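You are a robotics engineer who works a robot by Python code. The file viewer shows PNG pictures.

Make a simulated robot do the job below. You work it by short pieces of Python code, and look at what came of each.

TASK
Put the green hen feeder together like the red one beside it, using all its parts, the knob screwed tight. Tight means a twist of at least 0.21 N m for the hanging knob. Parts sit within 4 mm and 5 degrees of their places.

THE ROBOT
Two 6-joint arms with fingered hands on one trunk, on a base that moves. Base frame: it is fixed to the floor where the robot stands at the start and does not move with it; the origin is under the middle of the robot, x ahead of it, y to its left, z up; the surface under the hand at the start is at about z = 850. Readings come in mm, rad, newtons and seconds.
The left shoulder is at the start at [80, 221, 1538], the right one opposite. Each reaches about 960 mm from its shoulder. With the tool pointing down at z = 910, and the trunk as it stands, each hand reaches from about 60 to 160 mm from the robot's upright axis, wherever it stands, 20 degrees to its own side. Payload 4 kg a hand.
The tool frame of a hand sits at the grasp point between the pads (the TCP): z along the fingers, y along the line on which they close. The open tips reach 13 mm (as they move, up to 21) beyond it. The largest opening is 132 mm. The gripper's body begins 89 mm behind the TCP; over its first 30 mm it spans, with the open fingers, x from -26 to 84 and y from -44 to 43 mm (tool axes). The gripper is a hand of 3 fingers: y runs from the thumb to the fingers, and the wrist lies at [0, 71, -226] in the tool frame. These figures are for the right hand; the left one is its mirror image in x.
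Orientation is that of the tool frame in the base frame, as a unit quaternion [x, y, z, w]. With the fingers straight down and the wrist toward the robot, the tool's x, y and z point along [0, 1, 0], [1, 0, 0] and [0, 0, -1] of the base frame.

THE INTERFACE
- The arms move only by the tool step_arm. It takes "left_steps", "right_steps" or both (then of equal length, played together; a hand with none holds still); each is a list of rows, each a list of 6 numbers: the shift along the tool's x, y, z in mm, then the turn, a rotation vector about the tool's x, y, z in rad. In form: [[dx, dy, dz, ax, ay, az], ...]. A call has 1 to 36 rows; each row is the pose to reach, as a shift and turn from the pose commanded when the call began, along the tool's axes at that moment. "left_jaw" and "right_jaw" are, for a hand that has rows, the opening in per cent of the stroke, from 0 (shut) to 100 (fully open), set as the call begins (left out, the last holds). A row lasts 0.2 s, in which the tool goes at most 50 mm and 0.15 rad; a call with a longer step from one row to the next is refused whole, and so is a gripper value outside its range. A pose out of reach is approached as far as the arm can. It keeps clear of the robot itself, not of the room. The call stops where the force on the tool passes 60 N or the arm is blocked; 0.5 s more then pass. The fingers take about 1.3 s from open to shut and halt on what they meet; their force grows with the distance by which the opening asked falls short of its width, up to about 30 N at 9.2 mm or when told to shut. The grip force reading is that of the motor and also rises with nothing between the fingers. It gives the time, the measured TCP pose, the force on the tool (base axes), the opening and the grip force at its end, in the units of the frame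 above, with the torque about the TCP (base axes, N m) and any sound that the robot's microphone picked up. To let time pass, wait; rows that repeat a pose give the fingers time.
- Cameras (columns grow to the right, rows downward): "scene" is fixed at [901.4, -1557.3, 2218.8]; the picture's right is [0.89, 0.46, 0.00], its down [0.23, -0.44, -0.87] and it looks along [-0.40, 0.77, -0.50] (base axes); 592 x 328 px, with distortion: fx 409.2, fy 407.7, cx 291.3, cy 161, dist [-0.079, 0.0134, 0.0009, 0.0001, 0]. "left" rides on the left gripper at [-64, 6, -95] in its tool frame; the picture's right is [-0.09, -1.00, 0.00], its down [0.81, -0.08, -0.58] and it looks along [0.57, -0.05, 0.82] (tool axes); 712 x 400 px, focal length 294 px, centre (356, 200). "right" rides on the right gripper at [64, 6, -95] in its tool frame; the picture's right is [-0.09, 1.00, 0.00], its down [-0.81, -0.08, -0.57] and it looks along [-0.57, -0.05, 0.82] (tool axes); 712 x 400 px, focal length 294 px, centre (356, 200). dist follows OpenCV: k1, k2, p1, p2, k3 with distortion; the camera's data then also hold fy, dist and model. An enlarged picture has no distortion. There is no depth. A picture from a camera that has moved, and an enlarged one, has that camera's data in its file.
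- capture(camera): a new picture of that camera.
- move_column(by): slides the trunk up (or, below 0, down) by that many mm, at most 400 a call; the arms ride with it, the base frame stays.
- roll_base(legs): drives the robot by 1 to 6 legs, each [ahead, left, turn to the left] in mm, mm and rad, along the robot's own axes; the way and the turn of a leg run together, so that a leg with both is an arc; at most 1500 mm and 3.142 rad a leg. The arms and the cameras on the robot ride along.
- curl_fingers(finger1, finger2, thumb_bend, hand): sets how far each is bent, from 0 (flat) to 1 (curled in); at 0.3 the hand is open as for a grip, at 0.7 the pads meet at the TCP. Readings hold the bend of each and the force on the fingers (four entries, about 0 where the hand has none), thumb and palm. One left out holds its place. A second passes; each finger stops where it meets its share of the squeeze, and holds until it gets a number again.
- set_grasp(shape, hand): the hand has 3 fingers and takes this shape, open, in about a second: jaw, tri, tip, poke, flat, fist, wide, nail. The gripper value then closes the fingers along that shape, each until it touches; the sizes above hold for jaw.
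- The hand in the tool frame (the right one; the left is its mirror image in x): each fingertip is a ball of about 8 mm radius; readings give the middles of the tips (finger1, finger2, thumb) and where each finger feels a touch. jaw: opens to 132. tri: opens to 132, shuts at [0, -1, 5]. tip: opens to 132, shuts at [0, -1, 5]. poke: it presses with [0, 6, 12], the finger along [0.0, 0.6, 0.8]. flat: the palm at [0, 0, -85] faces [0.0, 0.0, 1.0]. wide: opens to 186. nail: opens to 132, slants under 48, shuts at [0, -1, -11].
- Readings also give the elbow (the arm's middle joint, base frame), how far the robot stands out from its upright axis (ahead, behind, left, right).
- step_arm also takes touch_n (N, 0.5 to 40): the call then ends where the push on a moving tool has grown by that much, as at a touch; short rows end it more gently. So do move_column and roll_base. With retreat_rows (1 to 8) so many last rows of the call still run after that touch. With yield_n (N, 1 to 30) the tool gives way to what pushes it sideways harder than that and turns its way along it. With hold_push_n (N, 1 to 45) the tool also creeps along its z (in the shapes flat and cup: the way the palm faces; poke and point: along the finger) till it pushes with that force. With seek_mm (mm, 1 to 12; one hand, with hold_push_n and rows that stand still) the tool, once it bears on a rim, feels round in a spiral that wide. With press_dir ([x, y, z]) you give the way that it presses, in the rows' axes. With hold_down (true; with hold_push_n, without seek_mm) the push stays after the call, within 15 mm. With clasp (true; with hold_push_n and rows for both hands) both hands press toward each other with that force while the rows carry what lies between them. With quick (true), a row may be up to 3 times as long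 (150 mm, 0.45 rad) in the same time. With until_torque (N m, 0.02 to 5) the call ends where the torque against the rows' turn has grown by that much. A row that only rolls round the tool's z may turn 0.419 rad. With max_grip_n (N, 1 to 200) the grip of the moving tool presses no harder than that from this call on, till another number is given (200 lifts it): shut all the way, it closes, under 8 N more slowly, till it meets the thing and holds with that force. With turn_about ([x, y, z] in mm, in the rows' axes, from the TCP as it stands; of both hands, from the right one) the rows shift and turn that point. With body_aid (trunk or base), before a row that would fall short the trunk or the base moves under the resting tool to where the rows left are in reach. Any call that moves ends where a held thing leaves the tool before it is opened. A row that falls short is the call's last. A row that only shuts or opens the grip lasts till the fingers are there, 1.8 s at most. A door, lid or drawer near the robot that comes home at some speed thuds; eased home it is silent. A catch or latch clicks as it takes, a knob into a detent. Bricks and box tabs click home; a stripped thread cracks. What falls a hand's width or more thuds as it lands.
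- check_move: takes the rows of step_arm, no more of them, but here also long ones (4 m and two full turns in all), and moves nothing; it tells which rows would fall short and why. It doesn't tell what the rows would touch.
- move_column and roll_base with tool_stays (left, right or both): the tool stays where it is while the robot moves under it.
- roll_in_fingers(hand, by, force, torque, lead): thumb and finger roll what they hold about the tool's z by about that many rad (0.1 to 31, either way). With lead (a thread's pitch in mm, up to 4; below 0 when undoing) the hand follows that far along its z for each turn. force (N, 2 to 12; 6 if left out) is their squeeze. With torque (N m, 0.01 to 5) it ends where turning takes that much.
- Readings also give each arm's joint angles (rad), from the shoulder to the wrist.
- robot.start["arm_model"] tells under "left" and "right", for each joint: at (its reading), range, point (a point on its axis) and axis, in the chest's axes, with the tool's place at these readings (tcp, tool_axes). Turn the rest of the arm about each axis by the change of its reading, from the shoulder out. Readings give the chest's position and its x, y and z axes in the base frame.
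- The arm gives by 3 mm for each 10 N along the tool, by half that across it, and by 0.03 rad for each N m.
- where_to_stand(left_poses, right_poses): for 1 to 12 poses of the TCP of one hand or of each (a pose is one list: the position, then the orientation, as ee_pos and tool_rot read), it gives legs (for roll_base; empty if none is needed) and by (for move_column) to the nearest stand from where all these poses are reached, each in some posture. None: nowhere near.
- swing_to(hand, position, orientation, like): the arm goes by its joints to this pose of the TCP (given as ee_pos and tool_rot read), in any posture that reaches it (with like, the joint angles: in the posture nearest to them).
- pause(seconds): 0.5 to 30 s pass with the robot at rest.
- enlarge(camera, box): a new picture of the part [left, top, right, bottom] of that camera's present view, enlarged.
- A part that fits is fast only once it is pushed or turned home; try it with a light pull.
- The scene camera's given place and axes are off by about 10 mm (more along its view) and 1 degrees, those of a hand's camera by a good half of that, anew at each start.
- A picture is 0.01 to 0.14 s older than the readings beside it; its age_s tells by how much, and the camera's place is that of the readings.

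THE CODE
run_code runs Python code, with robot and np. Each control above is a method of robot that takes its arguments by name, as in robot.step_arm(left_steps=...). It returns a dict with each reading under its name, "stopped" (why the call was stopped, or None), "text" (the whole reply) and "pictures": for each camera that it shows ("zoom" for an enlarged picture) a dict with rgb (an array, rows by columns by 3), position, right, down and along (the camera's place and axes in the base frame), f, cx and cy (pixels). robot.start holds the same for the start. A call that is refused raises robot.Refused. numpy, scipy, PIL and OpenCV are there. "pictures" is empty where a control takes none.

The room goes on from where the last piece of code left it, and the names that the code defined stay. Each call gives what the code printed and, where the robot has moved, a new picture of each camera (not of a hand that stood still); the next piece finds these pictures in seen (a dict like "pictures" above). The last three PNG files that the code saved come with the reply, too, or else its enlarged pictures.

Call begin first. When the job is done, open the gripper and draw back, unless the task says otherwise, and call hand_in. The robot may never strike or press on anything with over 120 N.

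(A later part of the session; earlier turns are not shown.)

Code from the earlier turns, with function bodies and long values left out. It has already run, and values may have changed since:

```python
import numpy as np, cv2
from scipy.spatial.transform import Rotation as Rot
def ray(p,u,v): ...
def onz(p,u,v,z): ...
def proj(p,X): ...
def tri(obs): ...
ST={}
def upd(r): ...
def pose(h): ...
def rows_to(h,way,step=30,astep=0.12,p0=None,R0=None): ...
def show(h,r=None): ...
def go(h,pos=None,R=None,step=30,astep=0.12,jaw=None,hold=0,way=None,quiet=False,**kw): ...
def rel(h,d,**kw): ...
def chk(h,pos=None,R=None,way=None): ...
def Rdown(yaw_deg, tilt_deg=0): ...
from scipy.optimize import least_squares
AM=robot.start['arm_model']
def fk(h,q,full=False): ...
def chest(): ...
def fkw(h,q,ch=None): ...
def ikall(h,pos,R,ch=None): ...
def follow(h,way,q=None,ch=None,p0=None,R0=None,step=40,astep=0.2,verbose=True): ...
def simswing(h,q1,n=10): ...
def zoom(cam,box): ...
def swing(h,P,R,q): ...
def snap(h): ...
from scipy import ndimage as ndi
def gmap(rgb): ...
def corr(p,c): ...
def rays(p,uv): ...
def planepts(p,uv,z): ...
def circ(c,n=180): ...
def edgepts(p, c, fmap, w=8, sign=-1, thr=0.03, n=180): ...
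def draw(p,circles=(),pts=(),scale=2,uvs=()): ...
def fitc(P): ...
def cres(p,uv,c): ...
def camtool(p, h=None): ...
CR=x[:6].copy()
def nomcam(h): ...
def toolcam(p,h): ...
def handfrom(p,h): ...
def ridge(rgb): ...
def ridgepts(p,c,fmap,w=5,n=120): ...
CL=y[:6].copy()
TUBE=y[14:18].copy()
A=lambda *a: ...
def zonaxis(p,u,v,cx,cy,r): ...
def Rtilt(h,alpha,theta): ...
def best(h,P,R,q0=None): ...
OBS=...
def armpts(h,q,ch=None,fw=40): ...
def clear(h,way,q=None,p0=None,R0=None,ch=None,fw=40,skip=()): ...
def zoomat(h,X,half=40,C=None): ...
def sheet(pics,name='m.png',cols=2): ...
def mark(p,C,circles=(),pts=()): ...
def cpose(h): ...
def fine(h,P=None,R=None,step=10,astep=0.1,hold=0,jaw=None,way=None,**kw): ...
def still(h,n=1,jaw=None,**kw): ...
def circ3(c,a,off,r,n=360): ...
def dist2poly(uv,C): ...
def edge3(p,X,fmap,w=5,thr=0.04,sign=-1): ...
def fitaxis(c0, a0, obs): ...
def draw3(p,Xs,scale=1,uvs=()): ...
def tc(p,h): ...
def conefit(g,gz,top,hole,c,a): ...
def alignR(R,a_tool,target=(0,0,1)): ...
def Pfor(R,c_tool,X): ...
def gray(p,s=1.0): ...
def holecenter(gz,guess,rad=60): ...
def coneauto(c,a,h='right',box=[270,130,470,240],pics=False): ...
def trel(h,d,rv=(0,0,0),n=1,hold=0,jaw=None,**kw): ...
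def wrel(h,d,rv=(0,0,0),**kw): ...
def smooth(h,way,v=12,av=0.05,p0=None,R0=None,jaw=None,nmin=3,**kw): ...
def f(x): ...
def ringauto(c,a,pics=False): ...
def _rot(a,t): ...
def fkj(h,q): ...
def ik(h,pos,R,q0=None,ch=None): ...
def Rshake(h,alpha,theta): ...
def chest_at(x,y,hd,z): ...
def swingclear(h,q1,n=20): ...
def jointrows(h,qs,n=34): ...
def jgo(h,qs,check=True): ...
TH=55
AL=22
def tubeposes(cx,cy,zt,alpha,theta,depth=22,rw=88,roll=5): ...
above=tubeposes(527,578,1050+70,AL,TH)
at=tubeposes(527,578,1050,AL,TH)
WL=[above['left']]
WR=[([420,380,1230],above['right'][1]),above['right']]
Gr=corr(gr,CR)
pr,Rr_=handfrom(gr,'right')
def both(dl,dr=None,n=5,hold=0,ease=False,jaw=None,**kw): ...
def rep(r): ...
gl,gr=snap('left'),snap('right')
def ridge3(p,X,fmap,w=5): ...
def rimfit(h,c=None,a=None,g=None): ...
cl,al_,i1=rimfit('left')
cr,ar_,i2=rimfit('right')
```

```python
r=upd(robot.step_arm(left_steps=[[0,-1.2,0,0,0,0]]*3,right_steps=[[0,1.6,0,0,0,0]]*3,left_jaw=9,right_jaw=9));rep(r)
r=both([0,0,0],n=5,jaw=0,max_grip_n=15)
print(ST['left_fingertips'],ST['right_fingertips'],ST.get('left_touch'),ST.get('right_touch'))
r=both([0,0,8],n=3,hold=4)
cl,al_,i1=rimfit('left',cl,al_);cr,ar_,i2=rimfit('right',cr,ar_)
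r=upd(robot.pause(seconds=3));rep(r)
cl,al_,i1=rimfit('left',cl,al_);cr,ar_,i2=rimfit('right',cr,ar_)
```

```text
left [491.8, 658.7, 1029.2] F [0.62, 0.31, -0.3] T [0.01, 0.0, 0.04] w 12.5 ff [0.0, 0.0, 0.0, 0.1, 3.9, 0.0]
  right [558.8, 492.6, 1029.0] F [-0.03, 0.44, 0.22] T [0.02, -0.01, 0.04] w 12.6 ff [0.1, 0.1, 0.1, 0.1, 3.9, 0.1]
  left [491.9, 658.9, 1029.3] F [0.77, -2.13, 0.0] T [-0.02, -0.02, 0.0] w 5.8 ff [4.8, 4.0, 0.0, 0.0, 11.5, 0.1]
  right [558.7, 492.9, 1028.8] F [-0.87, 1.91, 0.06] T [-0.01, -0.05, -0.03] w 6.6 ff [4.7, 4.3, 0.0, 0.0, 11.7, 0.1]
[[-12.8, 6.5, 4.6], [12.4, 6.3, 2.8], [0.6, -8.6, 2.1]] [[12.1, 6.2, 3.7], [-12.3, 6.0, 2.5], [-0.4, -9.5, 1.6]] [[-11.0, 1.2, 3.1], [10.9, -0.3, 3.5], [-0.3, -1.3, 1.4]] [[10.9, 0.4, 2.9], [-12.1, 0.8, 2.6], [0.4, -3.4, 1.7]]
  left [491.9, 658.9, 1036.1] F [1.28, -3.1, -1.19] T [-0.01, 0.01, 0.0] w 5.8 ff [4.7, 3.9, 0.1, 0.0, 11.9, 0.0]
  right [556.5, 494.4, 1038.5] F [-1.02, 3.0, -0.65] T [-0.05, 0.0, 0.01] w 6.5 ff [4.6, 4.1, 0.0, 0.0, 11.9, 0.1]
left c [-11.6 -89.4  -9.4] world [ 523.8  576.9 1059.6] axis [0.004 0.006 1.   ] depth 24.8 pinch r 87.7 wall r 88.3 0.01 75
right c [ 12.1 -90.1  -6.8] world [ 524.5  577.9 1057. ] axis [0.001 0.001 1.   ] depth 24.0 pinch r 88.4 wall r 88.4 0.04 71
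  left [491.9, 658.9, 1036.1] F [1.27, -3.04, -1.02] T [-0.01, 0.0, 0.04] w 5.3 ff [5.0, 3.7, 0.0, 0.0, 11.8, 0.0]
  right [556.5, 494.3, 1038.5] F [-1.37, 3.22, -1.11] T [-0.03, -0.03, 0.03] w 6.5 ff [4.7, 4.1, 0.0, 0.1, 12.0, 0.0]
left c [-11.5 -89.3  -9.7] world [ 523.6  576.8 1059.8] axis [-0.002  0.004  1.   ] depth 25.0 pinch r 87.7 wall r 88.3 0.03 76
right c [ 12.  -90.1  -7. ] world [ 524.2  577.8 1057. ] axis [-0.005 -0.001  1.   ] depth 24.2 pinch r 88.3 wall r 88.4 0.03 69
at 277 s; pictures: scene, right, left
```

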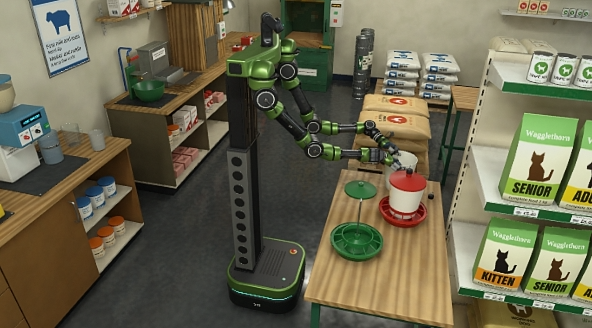

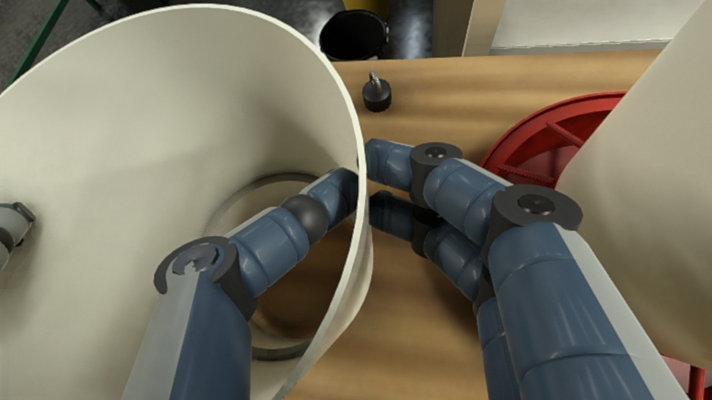

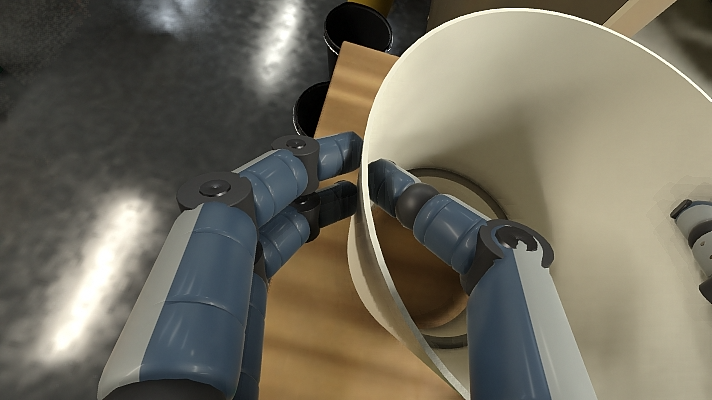

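```python
for d in([-20,8,10],[20,-8,-10],[-20,8,10],[20,-8,-10]): r=both(d,n=1)
r=both([0,0,0],n=3)
cl,al_,i1=rimfit('left',cl,al_);cr,ar_,i2=rimfit('right',cr,ar_)
def rigidrows(center,way,v=14,av=0.03):
    # way: list of (center, cumulative rotvec about base axes)
    C=[np.array(center,float)]+[np.array(w[0],float) for w in way];RV_=[np.zeros(3)]+[np.array(w[1],float) for w in way]
    L=[max(np.linalg.norm(C[i+1]-C[i])/v,np.linalg.norm(RV_[i+1]-RV_[i])/av,1e-6) for i in range(len(way))]
    cum=np.r_[0,np.cumsum(L)];n=int(min(36,max(3,np.ceil(cum[-1]+2))))
    w=np.minimum(1,np.minimum(np.arange(1,n+1),np.arange(n,0,-1))/3.0);s=np.cumsum(w)/w.sum()*cum[-1];a={};ways={}
    for h in('left','right'):
        p0,R0=pose(h);rows=[];ways[h]=[]
        for x_ in s:
            i=min(len(L)-1,np.searchsorted(cum,x_)-1);f=min(1,(x_-cum[i])/L[i])
            cc=C[i]+(C[i+1]-C[i])*f;Q=Rot.from_rotvec(RV_[i]+(RV_[i+1]-RV_[i])*f)
            p=cc+Q.apply(p0-C[0]);R=Q*R0;ways[h].append((p,R))
            rows.append([float(x) for x in np.r_[R0.inv().apply(p-p0),(R0.inv()*R).as_rotvec()]])
        a[h+'_steps']=rows
    return a,ways
def tubec():
    return sum(pose(h)[0]+pose(h)[1].apply(c_) for h,c_ in(('left',cl),('right',cr)))/2
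rz=lambda d:[0,0,np.radians(d)]
full=[([505,580,1200],rz(0)),([490,570,1358],rz(0)),([450,270,1358],rz(-11)),([484,-38,1358],rz(-22)),([484,-38,1079],rz(-22))]
a_,ways=rigidrows(tubec(),full)
print(robot.check_move(**a_)['text'])
for h in ways:clear(h,ways[h],skip=('tube',))
```

```text
left [469.7, 667.6, 1048.9] F [1.2, -3.8, -0.2] T [0.01, 0.01, 0.0] w 5.3 ff [5.1, 3.8, 0.0, 0.0, 11.8, 0.0]
  right [536.5, 502.7, 1046.4] F [-1.5, 3.6, -1.2] T [0.01, 0.02, 0.01] w 6.5 ff [4.8, 3.9, 0.0, 0.0, 11.7, 0.1]
  left [490.2, 659.5, 1037.6] F [0.2, -2.9, -0.7] T [-0.05, -0.01, 0.02] w 5.3 ff [5.5, 3.8, 0.0, 0.1, 11.5, 0.0]
  right [557.3, 495.3, 1035.9] F [-0.3, 2.0, -0.3] T [0.01, -0.02, -0.01] w 6.1 ff [4.8, 4.5, 0.0, 0.0, 11.5, 0.1]
  left [469.8, 665.7, 1048.9] F [1.4, -3.1, -1.0] T [-0.01, 0.0, 0.02] w 5.3 ff [5.6, 3.4, 0.0, 0.0, 12.1, 0.1]
  right [536.6, 500.7, 1048.2] F [-1.7, 2.2, -1.2] T [0.01, -0.04, -0.01] w 6.1 ff [4.5, 4.5, 0.1, 0.0, 12.0, 0.0]
  left [491.6, 658.1, 1038.3] F [-0.7, 2.5, -0.9] T [0.03, 0.0, 0.0] w 5.0 ff [6.8, 4.9, 0.1, 0.0, 10.0, 0.0]
  right [558.5, 495.0, 1038.0] F [1.2, -2.3, -1.3] T [-0.01, 0.0, 0.0] w 6.4 ff [6.1, 5.3, 0.1, 0.0, 9.7, 0.0]
  left [491.5, 658.2, 1038.6] F [-0.49, 1.66, -0.97] T [-0.02, 0.02, 0.05] w 4.9 ff [7.0, 5.0, 0.0, 0.1, 10.3, 0.0]
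  right [558.6, 495.1, 1037.9] F [0.27, -1.88, -1.15] T [0.0, -0.01, 0.0] w 6.4 ff [6.0, 5.4, 0.0, 0.1, 9.7, 0.0]
left c [-12.  -88.5  -9. ] world [ 523.5  577.  1060.5] axis [-0.023  0.001  1.   ] depth 24.7 pinch r 86.9 wall r 88.4 0.03 68
right c [ 10.8 -89.2  -8.5] world [ 525.4  577.3 1058.4] axis [-0.023 -0.002  1.   ] depth 24.3 pinch r 87.5 wall r 88.4 0.06 68
every row is in reach
left fingertips at the last pose, as now bent (base frame): [[494.0, 58.0, 1063.0], [480.0, 56.0, 1043.0], [486.0, 42.0, 1056.0]]
right fingertips at the last pose, as now bent (base frame): [[493.0, -136.0, 1064.0], [479.0, -135.0, 1045.0], [485.0, -121.0, 1056.0]]
q [-0.82  0.47  0.    1.13  0.5  -0.48  1.52] margin 0.38 err 0.0 {'rod': 23, 'otherarm': -95}
q [ 0.78  0.07  0.    1.67  1.15 -1.45  0.73] margin 0.23 err 0.0 {'rod': 19, 'red': 19, 'otherarm': 12}
at 282 s; pictures: scene
```

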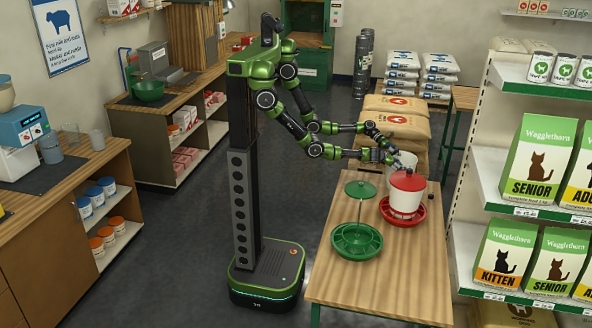

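```python
def carry(way,v=12,hold=2,**kw):
    a_,ways=rigidrows(tubec(),way,v=v)
    for k in a_:
        if len(a_[k])+hold<=36:a_[k]+=[a_[k][-1]]*hold
    r=upd(robot.step_arm(**a_,**kw));rep(r);return r
r=carry([([508,580,1190],rz(0))])
if not r['stopped']:
    r=carry([([490,570,1360],rz(0))])
cl,al_,i1=rimfit('left',cl,al_);cr,ar_,i2=rimfit('right',cr,ar_)
```

```text
left [472.9, 662.9, 1166.4] F [1.52, -3.7, -0.49] T [-0.01, -0.03, 0.02] w 4.8 ff [5.9, 4.1, 0.1, 0.0, 13.5, 0.1]
  right [540.2, 496.4, 1166.4] F [-1.56, 3.67, -0.78] T [-0.01, 0.0, 0.02] w 5.9 ff [4.4, 4.4, 0.0, 0.0, 12.4, 0.0]
  left [457.7, 651.5, 1338.3] F [1.32, -3.57, -0.81] T [0.0, -0.04, 0.02] w 4.6 ff [5.1, 3.8, 0.0, 0.0, 12.5, 0.0]
  right [523.3, 486.7, 1339.3] F [-1.2, 3.31, -1.11] T [-0.04, -0.01, -0.02] w 5.9 ff [4.2, 4.5, 0.0, 0.1, 12.5, 0.0]
left c [-11.5 -89.4  -9. ] world [ 490.5  570.8 1362.1] axis [-0.012  0.007  1.   ] depth 24.2 pinch r 87.9 wall r 88.4 0.03 73
right c [ 11.6 -90.3  -7.3] world [ 490.9  570.2 1358.9] axis [-0.013  0.004  1.   ] depth 24.5 pinch r 88.4 wall r 88.4 0.03 67
at 289 s; pictures: scene, right, left
```

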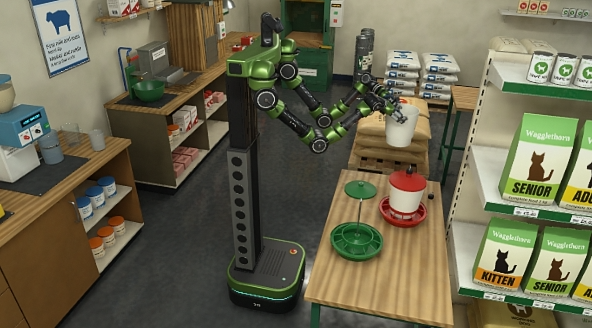

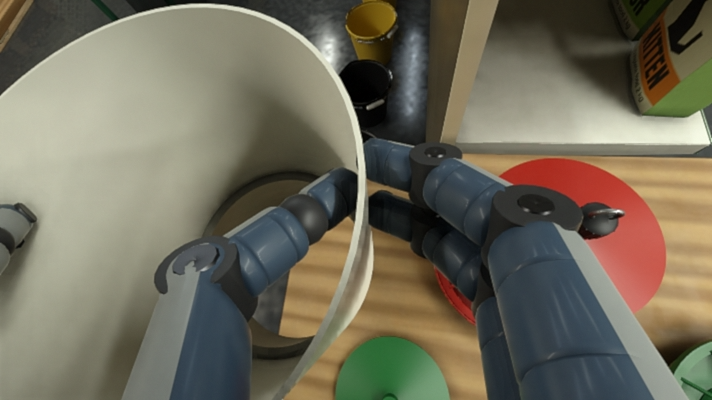

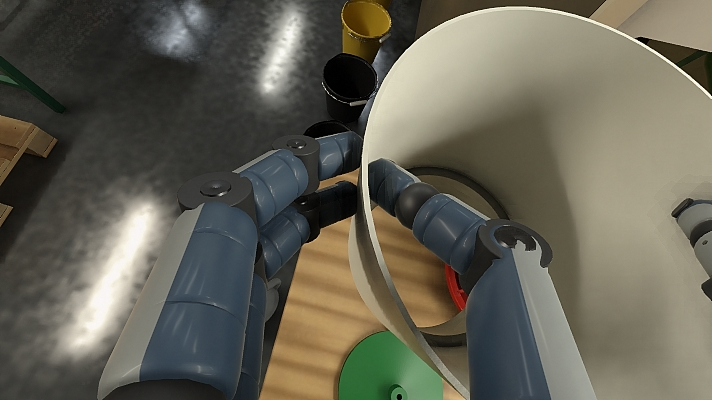

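```python
r=carry([([450,270,1360],rz(-11))])
if not r['stopped']:
    r=carry([([484,-38,1360],rz(-11))])
cl,al_,i1=rimfit('left',cl,al_);cr,ar_,i2=rimfit('right',cr,ar_)
```

```text
left [435.2, 354.8, 1337.2] F [0.74, -2.24, -0.41] T [-0.02, 0.03, 0.05] w 5.0 ff [6.3, 3.6, 0.0, 0.1, 12.0, 0.1]
  right [467.6, 181.1, 1337.2] F [-0.66, 1.51, -1.44] T [-0.05, -0.01, 0.0] w 5.9 ff [4.2, 5.3, 0.0, 0.1, 11.7, 0.1]
  left [486.3, 48.1, 1338.1] F [0.36, -3.31, -1.03] T [-0.01, 0.0, -0.02] w 5.0 ff [5.9, 3.7, 0.0, 0.0, 12.3, 0.0]
  right [483.6, -129.7, 1340.0] F [-0.57, 3.35, -1.18] T [-0.05, 0.0, 0.02] w 6.1 ff [4.7, 4.7, 0.0, 0.1, 12.3, 0.0]
left c [-10.6 -89.1  -6.1] world [ 487.2  -37.8 1357.7] axis [-0.036  0.034  0.999] depth 19.7 pinch r 88.2 wall r 88.8 0.25 84
right c [ 10.5 -90.5  -6.5] world [ 485.4  -37.8 1359. ] axis [-0.021  0.017  1.   ] depth 24.7 pinch r 88.4 wall r 88.4 0.08 76
at 301 s; pictures: scene, right, left
```

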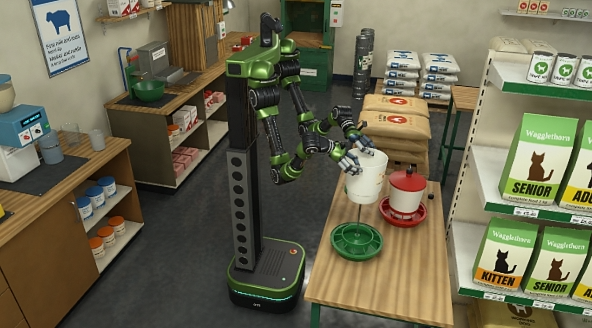

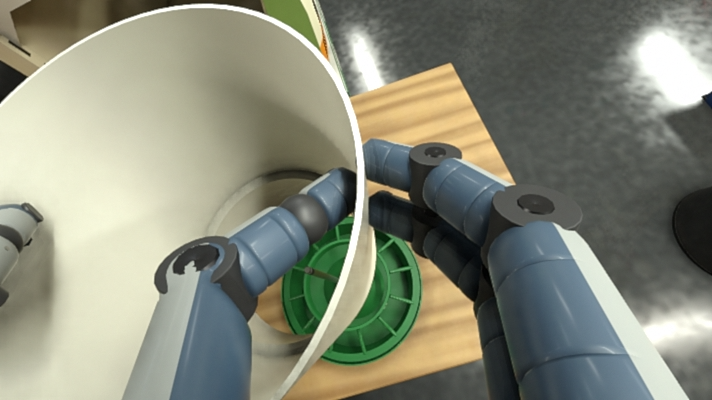

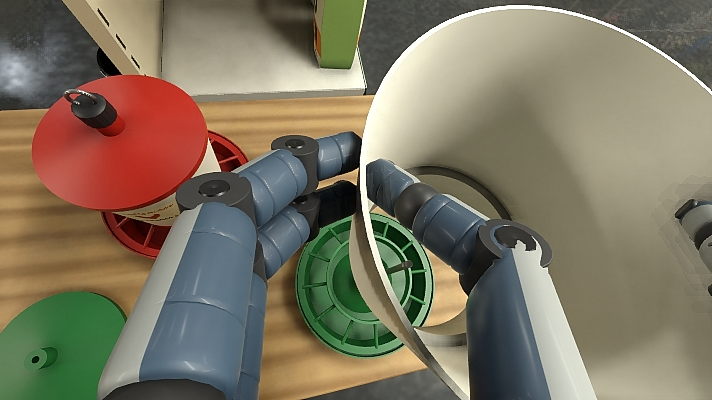

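```python
r=both([0,0,-200],n=20,ease=True,hold=2)
gl,gr=snap('left'),snap('right')
cl,al_,i1=rimfit('left',cl,al_,gl);cr,ar_,i2=rimfit('right',cr,ar_,gr)
sz=zoom('scene',[300,170,420,265])
sheet([i1,i2,sz])
```

```text
left [486.0, 49.7, 1138.7] F [0.05, -3.28, -0.86] T [-0.04, 0.0, 0.02] w 5.0 ff [5.8, 3.6, 0.0, 0.0, 12.6, 0.0]
  right [483.5, -128.3, 1139.3] F [-0.08, 3.78, -1.32] T [-0.01, 0.01, 0.02] w 6.0 ff [4.5, 3.9, 0.1, 0.1, 12.0, 0.0]
left c [-10.1 -89.2  -6.7] world [ 487.6  -38.5 1157.3] axis [-0.039  0.026  0.999] depth 20.3 pinch r 88.2 wall r 88.7 0.22 80
right c [ 11.1 -90.5  -6.6] world [ 483.7  -36.8 1159. ] axis [-0.02   0.013  1.   ] depth 24.8 pinch r 88.4 wall r 88.3 0.05 72
at 306 s; pictures: scene, right, left, m.png
```

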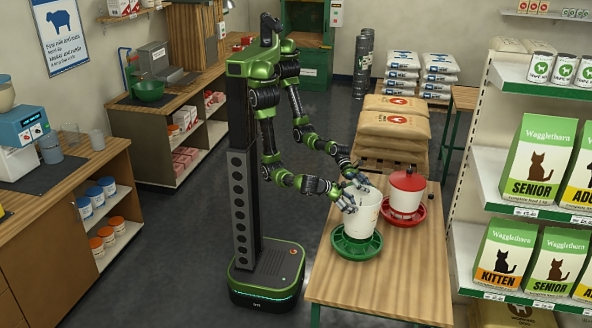

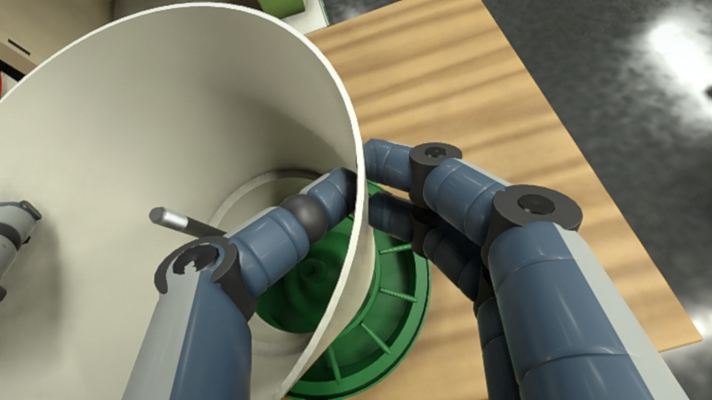

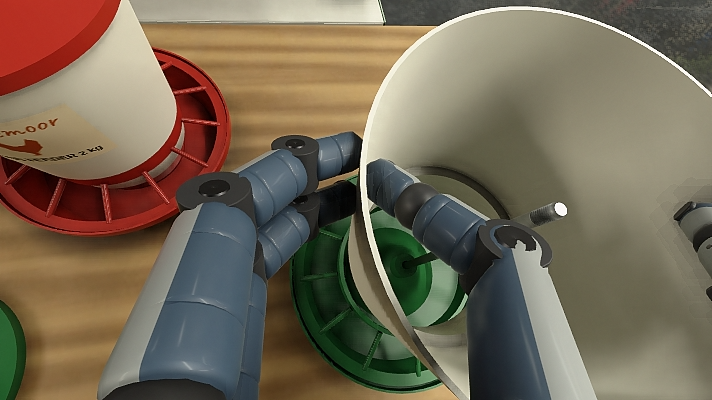

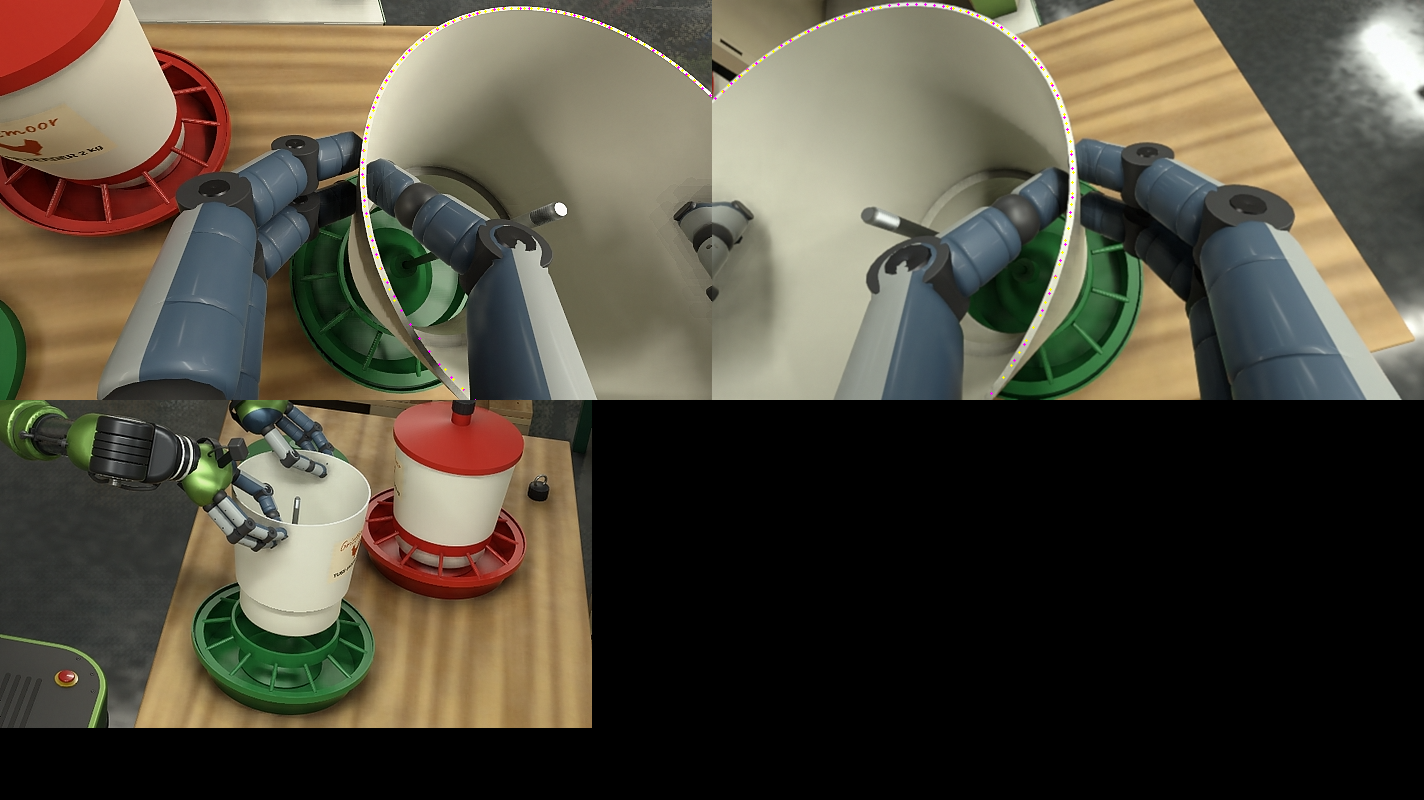

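```python
c_=tubec();print(c_)
r=carry([(c_+[0,0,-18],[0.015,0.022,0])])
gl,gr=snap('left'),snap('right')
cl,al_,i1=rimfit('left',cl,al_,gl);cr,ar_,i2=rimfit('right',cr,ar_,gr)
zl_=zoom('left',[300,190,600,360]);zr_=zoom('right',[130,190,430,360])
sz=zoom('scene',[325,215,390,255])
sheet([draw3(tc(zl_,'left'),[circ3(cl,al_,-200,67)]),draw3(tc(zr_,'right'),[circ3(cr,ar_,-200,67)]),sz])
```

```text
[ 485.469  -38.725 1159.405]
  left [483.7, 50.0, 1120.5] F [0.33, -2.68, -1.11] T [-0.01, 0.02, 0.01] w 5.1 ff [6.3, 3.3, 0.0, 0.0, 12.4, 0.0]
  right [482.7, -128.8, 1119.9] F [-0.64, 3.38, -1.39] T [-0.04, -0.01, 0.03] w 5.1 ff [3.9, 5.0, 0.0, 0.0, 11.8, 0.0]
left c [-10.4 -89.2  -6.3] world [ 486.4  -37.6 1138.6] axis [-0.03   0.014  0.999] depth 19.8 pinch r 88.3 wall r 88.8 0.24 77
right c [ 10.8 -90.4  -7.5] world [ 483.2  -38.4 1140.2] axis [-0.015 -0.001  1.   ] depth 24.6 pinch r 88.5 wall r 88.4 0.02 70
at 307 s; pictures: scene, right, left, m.png
```

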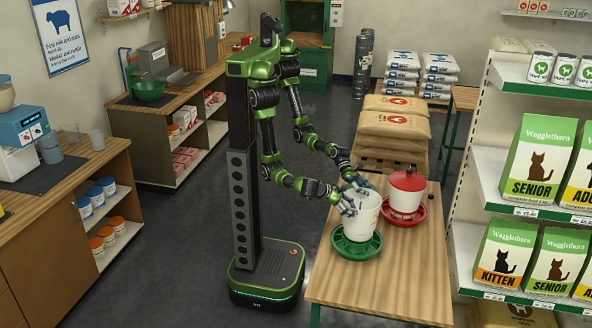

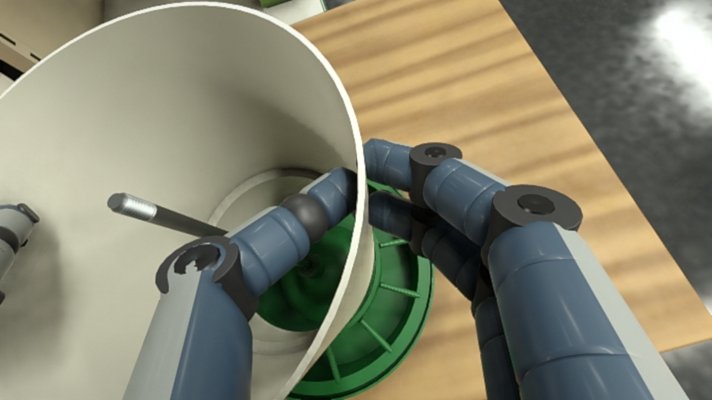

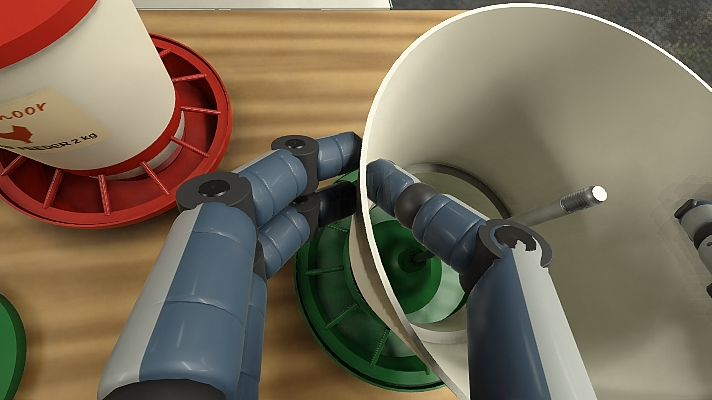

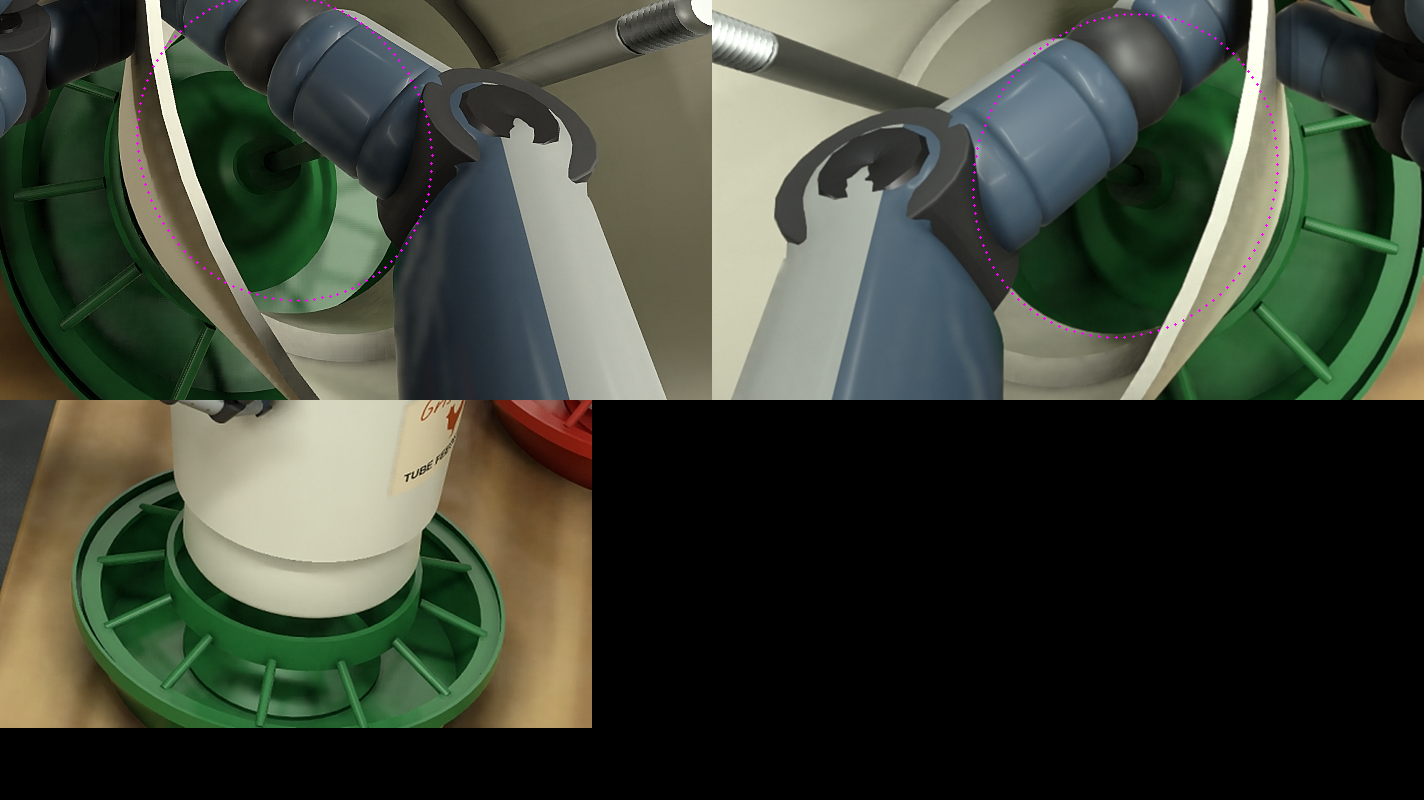

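```python
for h,g,z_,c_,a_,uv,foot in(('left',gl,zl_,cl,al_,(600,193),A([262,306],[300,312],[340,303],[370,282],[390,256])),('right',gr,zr_,cr,ar_,(116,202),A([298,290],[340,318],[405,334],[450,327]))):
    C=CL if h=='left' else CR;W=corr(g,C);ph,Rh=handfrom(g,h);top=ph+Rh.apply(c_)
    tip=onz(W,*uv,top[2]-1);Z=corr(z_,C);P=planepts(Z,foot,top[2]-200)
    out=[]
    for rr in(65,66,67,68):
        s=least_squares(lambda x:np.hypot(P[:,0]-x[0],P[:,1]-x[1])-rr,top[:2]);out.append((rr,s.x.round(1).tolist()))
    print(h,'rim',top.round(1),'tip',tip.round(1),out)
print(tri([(corr(gl,CL),600,193),(corr(gr,CR),116,202)]))
print('boss L',onz(corr(zl_,CL),272,162,923.5),'boss R',onz(corr(zr_,CR),425,178,923.5))
ZL=corr(zl_,CL);ZR=corr(zr_,CR)
for Z,pts in((ZL,A([107,150],[112,200],[135,255],[165,295],[200,325])),(ZR,A([592,130],[593,175],[578,240],[545,300],[495,345]))):
    P=planepts(Z,pts,925);s=least_squares(lambda x:np.hypot(P[:,0]-x[0],P[:,1]-x[1])-76.5,[484,-38]);print('collar',s.x)
```

```text
left rim [ 486.4  -37.6 1138.6] tip [ 483.9  -41.8 1137.6] [(65, [486.3, -35.8]), (66, [487.3, -35.4]), (67, [488.3, -35.0]), (68, [489.3, -34.6])]
right rim [ 483.2  -38.4 1140.2] tip [ 481.3  -39.9 1139.2] [(65, [485.3, -37.6]), (66, [486.4, -37.9]), (67, [487.4, -38.2]), (68, [488.4, -38.4])]
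(array([ 482.169,  -39.5  , 1139.28 ]), [0.8472888547639558, 0.8472888547639339])
boss L [483.521 -38.124 923.5  ] boss R [482.304 -39.902 923.5  ]
collar [483.276 -38.924]
collar [485.064 -38.66 ]
at 307 s; pictures: none, as the robot has not moved
```

```python
r=both([-2.8,-1.5,0],n=2,hold=2)
r=both([0,0,-35],n=16,touch_n=2.5)
if not r['stopped']:
    r=both([0,0,-32],n=20,touch_n=2.5)
r=both([0,0,0],n=3)
cl,al_,i1=rimfit('left',cl,al_);cr,ar_,i2=rimfit('right',cr,ar_)
sz=zoom('scene',[315,195,400,265])
```

```text
left [482.3, 48.7, 1121.6] F [0.04, -3.81, -0.32] T [0.0, -0.01, 0.02] w 5.0 ff [5.6, 3.6, 0.0, 0.0, 12.9, 0.1]
  right [478.7, -129.0, 1119.3] F [-0.44, 4.08, -1.57] T [0.02, -0.01, -0.01] w 5.1 ff [3.9, 4.8, 0.1, 0.1, 12.0, 0.0]
  left [483.1, 48.3, 1086.2] F [-0.1, -4.5, -0.9] T [0.02, -0.01, 0.0] w 5.1 ff [5.2, 3.9, 0.1, 0.0, 13.1, 0.0]
  right [479.8, -127.8, 1084.8] F [-0.1, 4.9, -1.4] T [-0.02, -0.02, 0.03] w 4.5 ff [3.7, 4.8, 0.0, 0.1, 12.4, 0.0]
  left [482.2, 48.5, 1058.8] F [-0.9, -1.3, -0.4] T [0.02, -0.04, 0.0] w 3.3 ff [4.2, 3.6, 0.0, 0.0, 9.3, 0.1]
  right [479.7, -129.7, 1058.9] F [-0.1, 1.6, 0.1] T [-0.01, 0.01, -0.02] w 2.3 ff [4.0, 4.4, 0.0, 0.0, 10.6, 0.0]
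STOP stopped in row 19 (right hand): the force on the tool changed by as much as was asked; the commanded pose now lies on the row's line, as far along as the tool got None
  left [481.9, 48.6, 1058.8] F [0.52, -2.34, 0.39] T [0.0, -0.01, 0.0] w 3.3 ff [3.9, 3.2, 0.1, 0.1, 10.5, 0.0]
  right [479.8, -129.9, 1058.8] F [-0.13, 2.65, 0.27] T [-0.02, -0.02, -0.03] w 2.3 ff [3.8, 4.0, 0.0, 0.0, 11.3, 0.0]
left c [-10.5 -89.4  -6.7] world [ 483.4  -39.1 1076.8] axis [-0.018  0.016  1.   ] depth 19.8 pinch r 88.5 wall r 88.8 0.22 82
right c [ 10.1 -90.2  -6.7] world [ 481.7  -39.3 1078.6] axis [-0.003  0.004  1.   ] depth 24.0 pinch r 88.3 wall r 88.4 0.03 81
at 317 s; pictures: scene, right, left, 378_zoom.png
```

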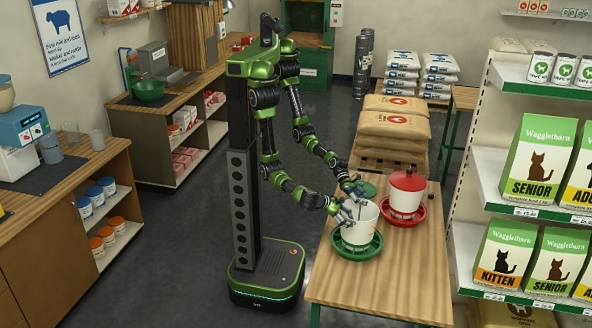

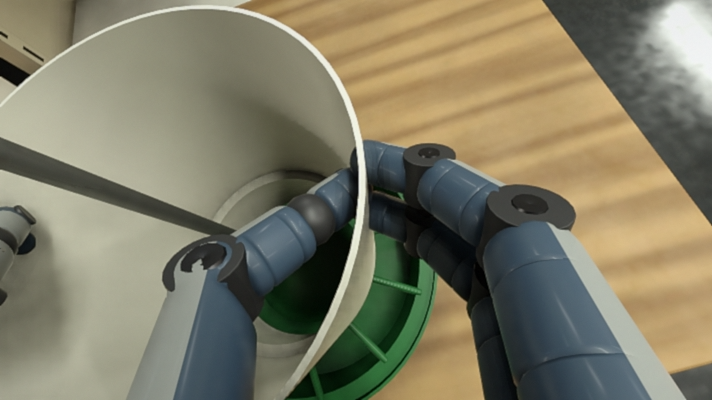

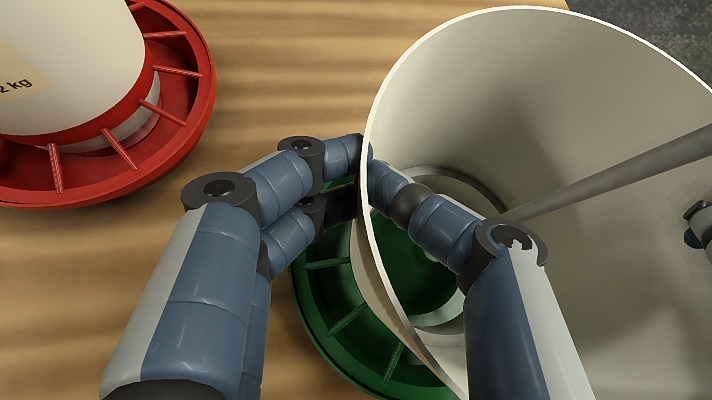

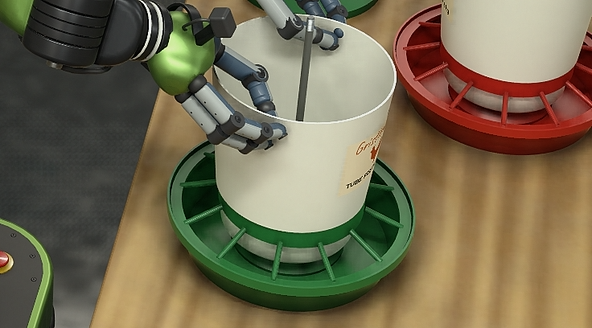

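```python
r=both([0,0,0],n=3,jaw=8)
print(ST['left_fingertips'],ST['right_fingertips'])
r=both([0,0,0],n=3,jaw=30)
print(ST['left_fingertips'],ST['right_fingertips'])
cl,al_,i1=rimfit('left',cl,al_);cr,ar_,i2=rimfit('right',cr,ar_)
```

```text
left [480.8, 51.3, 1058.4] F [0.1, -0.77, 0.28] T [0.02, -0.04, 0.01] w 10.4 ff [0.0, 0.0, 0.0, 0.0, 0.1, 0.1]
  right [479.6, -128.1, 1059.9] F [-0.1, 0.45, 0.28] T [-0.02, 0.01, -0.02] w 10.8 ff [0.1, 0.0, 0.0, 0.0, 0.0, 0.1]
[[-12.2, 13.2, 4.2], [11.5, 13.4, 5.3], [0.2, -14.0, 4.8]] [[11.7, 13.2, 5.3], [-12.1, 13.1, 5.2], [0.0, -13.1, 3.9]]
  left [480.8, 51.5, 1058.3] F [-0.06, -0.12, -0.18] T [-0.03, 0.01, -0.02] w 39.5 ff [0.0, 0.1, 0.0, 0.0, 0.0, 0.0]
  right [479.6, -128.1, 1059.9] F [-0.27, 0.02, -0.24] T [0.03, 0.0, -0.04] w 39.7 ff [0.0, 0.1, 0.1, 0.0, 0.1, 0.1]
[[-12.3, 26.1, 4.7], [12.0, 28.2, 5.3], [0.3, -29.6, 3.8]] [[12.2, 26.8, 5.0], [-12.1, 27.8, 4.6], [-0.7, -29.5, 3.6]]
left c [-11.4 -92.6  -6.3] world [ 483.2  -39.  1078.1] axis [-0.017  0.014  1.   ] depth 20.6 pinch r 91.6 wall r 88.7 0.2 73
right c [  9.9 -88.8  -6.4] world [ 481.8  -38.9 1079.8] axis [-0.002  0.002  1.   ] depth 23.6 pinch r 86.9 wall r 88.4 0.09 82
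at 321 s; pictures: scene, right, left
```

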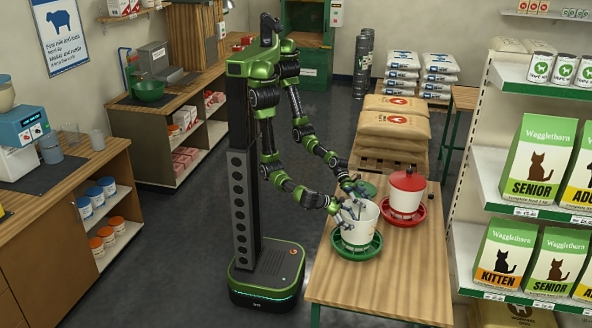

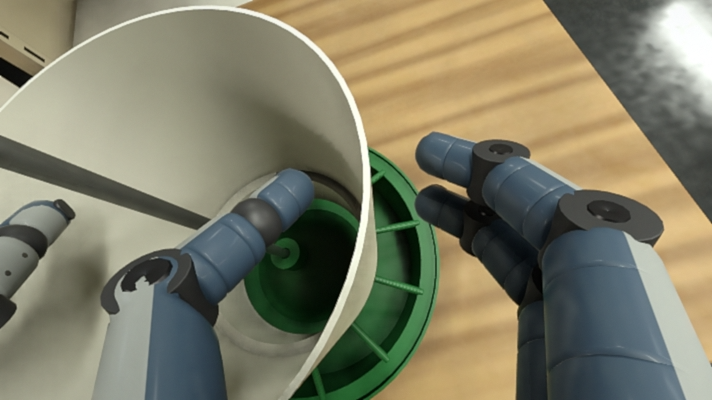

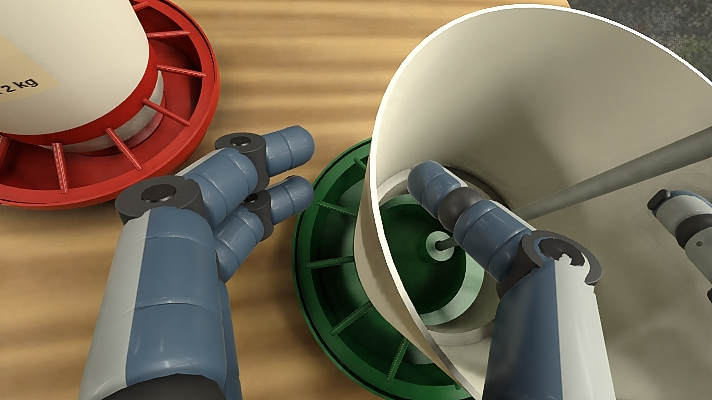

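```python
r=both([0,0,60],n=8,touch_n=3)
r=both([-40,30,90],[-40,-30,90],n=8,ease=True)
OBS.pop('tube');OBS['hopper']=(482.5,-39,92,1080);ROD=np.array([482.2,-39.4,1138.8])
def yawrange(h,P,ch,branch):
    c_,C_=ch;sh=c_+C_@np.array(AM[h]['point'][1]);hd=np.degrees(np.arctan2(P[1]-sh[1],P[0]-sh[0]));sg=(1 if h=='right' else -1)*branch;ok=[]
    q=np.array([0,0.4,0,1.6,-0.4*branch,-1.3,-2.2*branch])
    q,e,m=ik(h,P,Rdown(hd+sg*140),q,ch)
    for dirn in(1,-1):
        qq=q.copy()
        for d in range(0,140,5):
            qq,e,m=ik(h,P,Rdown(hd+sg*(140+dirn*d)),qq,ch)
            if e>1 or m<0.06:break
            ok.append(sg*(140+dirn*d))
    return round(hd),round(np.hypot(*(P-sh)[:2])),(min(ok),max(ok)) if ok else None
c0,C0=chest()
for dz in(0,50):
  ch=(c0+[0,0,dz],C0)
  for h in('right','left'):
    for n_,P in(('lid',[339,445,896]),('lidhigh',[400,300,1200]),('rodhigh',[482,-39,1200]),('screw',[482,-39,1140]),('knob',[730,553,868])):
        print(dz,h,n_,yawrange(h,np.array(P,float),ch,1),yawrange(h,np.array(P,float),ch,-1))
```

```text
left [482.1, 51.1, 1119.6] F [-0.2, 0.9, -0.4] T [-0.02, 0.0, -0.02] w 39.5 ff [0.0, 0.0, 0.0, 0.1, 0.0, 0.0]
  right [479.3, -127.9, 1118.3] F [-0.4, 0.4, -0.2] T [0.02, 0.0, -0.04] w 39.7 ff [0.0, 0.1, 0.1, 0.0, 0.1, 0.0]
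  left [441.8, 80.5, 1210.4] F [-0.1, 0.6, -0.1] T [0.02, 0.0, 0.0] w 39.5 ff [0.0, 0.2, 0.0, 0.0, 0.0, 0.1]
  right [438.7, -160.0, 1210.9] F [-0.5, 0.1, 0.5] T [-0.01, 0.02, 0.0] w 39.7 ff [0.0, 0.0, 0.1, 0.1, 0.1, 0.0]
0 right lid (49, 594, (95, 170)) (49, 594, (-170, -95))
0 right lidhigh (34, 543, (115, 165)) (34, 543, (-165, -115))
0 right rodhigh (-4, 534, (115, 165)) (-4, 534, (-165, -115))
0 right screw (-4, 534, (105, 165)) (-4, 534, (-165, -105))
0 right knob (35, 959, None) (35, 959, None)
0 left lid (2, 496, (-170, -40)) (2, 496, (40, 170))
0 left lidhigh (-13, 571, (-165, -110)) (-13, 571, (110, 165))
0 left rodhigh (-36, 790, None) (-36, 790, None)
0 left screw (-36, 790, None) (-36, 790, None)
0 left knob (8, 896, None) (8, 896, None)
50 right lid (49, 594, (125, 170)) (49, 594, (-170, -125))
50 right lidhigh (34, 543, (105, 165)) (34, 543, (-165, -105))
50 right rodhigh (-4, 534, (105, 165)) (-4, 534, (-165, -105))
50 right screw (-4, 534, (95, 165)) (-4, 534, (-165, -95))
50 right knob (35, 959, None) (35, 959, None)
50 left lid (2, 496, (-170, -35)) (2, 496, (35, 170))
50 left lidhigh (-13, 571, (-165, -100)) (-13, 571, (100, 165))
50 left rodhigh (-36, 790, None) (-36, 790, None)
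50 left screw (-36, 790, None) (-36, 790, None)
50 left knob (8, 896, None) (8, 896, None)
at 326 s; pictures: scene, right, left
```

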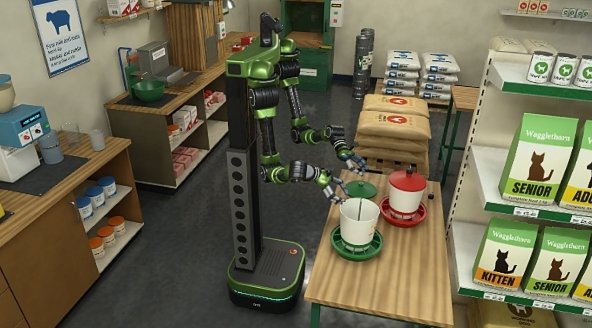

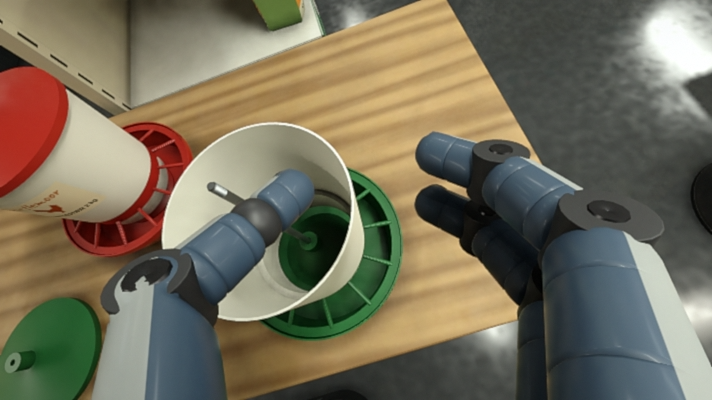

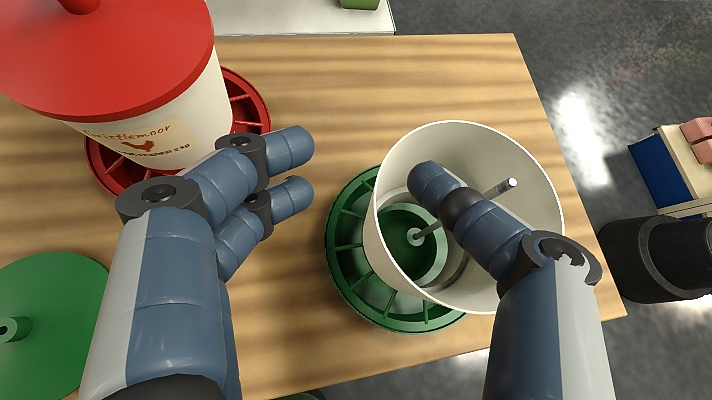

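```python
WL=[([370,250,1240],Rshake('left',0,55)),([250,800,1220],Rshake('left',35,55))]
clear('left',WL);chk('left',way=WL)
r=smooth('left',WL,v=28,av=0.1)
Rl=Rdown(-91)
WR=[([400,-100,1225],Rshake('right',-20,30)),([370,120,1200],Rdown(-120)),([339,445,1000],Rl)]
clear('right',WR);chk('right',way=WR)
```

```text
q [ 0.75  0.16  0.    2.08  0.98 -1.57  1.18] margin 0.18 err 0.0 {}
every row is in reach
left fingertips at the last pose, as now bent (base frame): [[243.0, 829.0, 1225.0], [231.0, 822.0, 1205.0], [268.0, 779.0, 1216.0]]
left pos [ 247.3  800.6 1218.6] z [ 0.67   0.467 -0.577] y [-0.574  0.819 -0.003] F [0.4, -1.2, -0.2] T [0.01, 0.01, -0.02] w 39.5 g 0.0 stop None
q [-0.52  0.45  0.    1.28  0.5  -1.24  2.31] margin 0.07 err 0.0 {}
every row is in reach
right fingertips at the last pose, as now bent (base frame): [[350.0, 417.0, 994.0], [326.0, 417.0, 994.0], [339.0, 474.0, 995.0]]
at 333 s; pictures: scene, left
```

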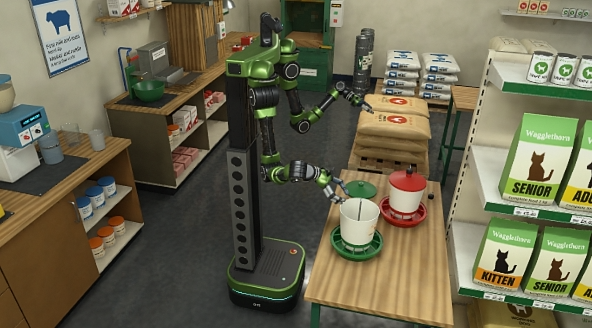

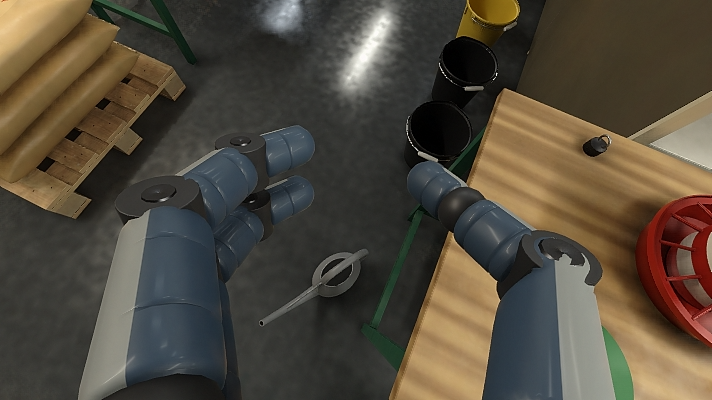

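```python
Rp=Rdown(-144)
W1=[([450,-100,1225],Rshake('right',-30,25)),([482,-39,1200],Rp)]
clear('right',W1)
r=smooth('right',W1,v=20,av=0.1,jaw=60,max_grip_n=200)
RZ=[]
for P in ([482,-39,1200],[482,-39,1168],[440,-10,1175]):
    smooth('right',[(P,Rp)],v=15);RZ.append(zoomat('right',ROD,35))
sheet([mark(z,CR,pts=[ROD]) for z in RZ])
```

```text
q [ 0.41  0.49  0.    1.84  0.49 -1.77  2.58] margin 0.19 err 0.0 {}
right pos [ 482.6  -40.3 1198.7] z [-0.002  0.001 -1.   ] y [-0.809 -0.588  0.001] F [0.7, 1.3, -0.3] T [0.01, -0.01, -0.03] w 78.3 g 0.0 stop None
right pos [ 482.4  -39.8 1198.8] z [-0.002  0.001 -1.   ] y [-0.809 -0.588  0.001] F [0.9, 0.3, 0.0] T [0.01, 0.0, 0.02] w 78.3 g 0.0 stop None
right pos [ 482.4  -37.8 1167.8] z [-0.002  0.001 -1.   ] y [-0.809 -0.588  0.001] F [0.3, 0.1, -0.3] T [0.02, -0.01, 0.0] w 78.3 g 0.1 stop None
right pos [ 439.5   -9.2 1174.5] z [-0.002  0.001 -1.   ] y [-0.809 -0.588  0.001] F [-0.1, -0.3, -0.2] T [0.0, -0.04, 0.01] w 78.3 g 0.0 stop None
at 341 s; pictures: scene, right, m.png
```

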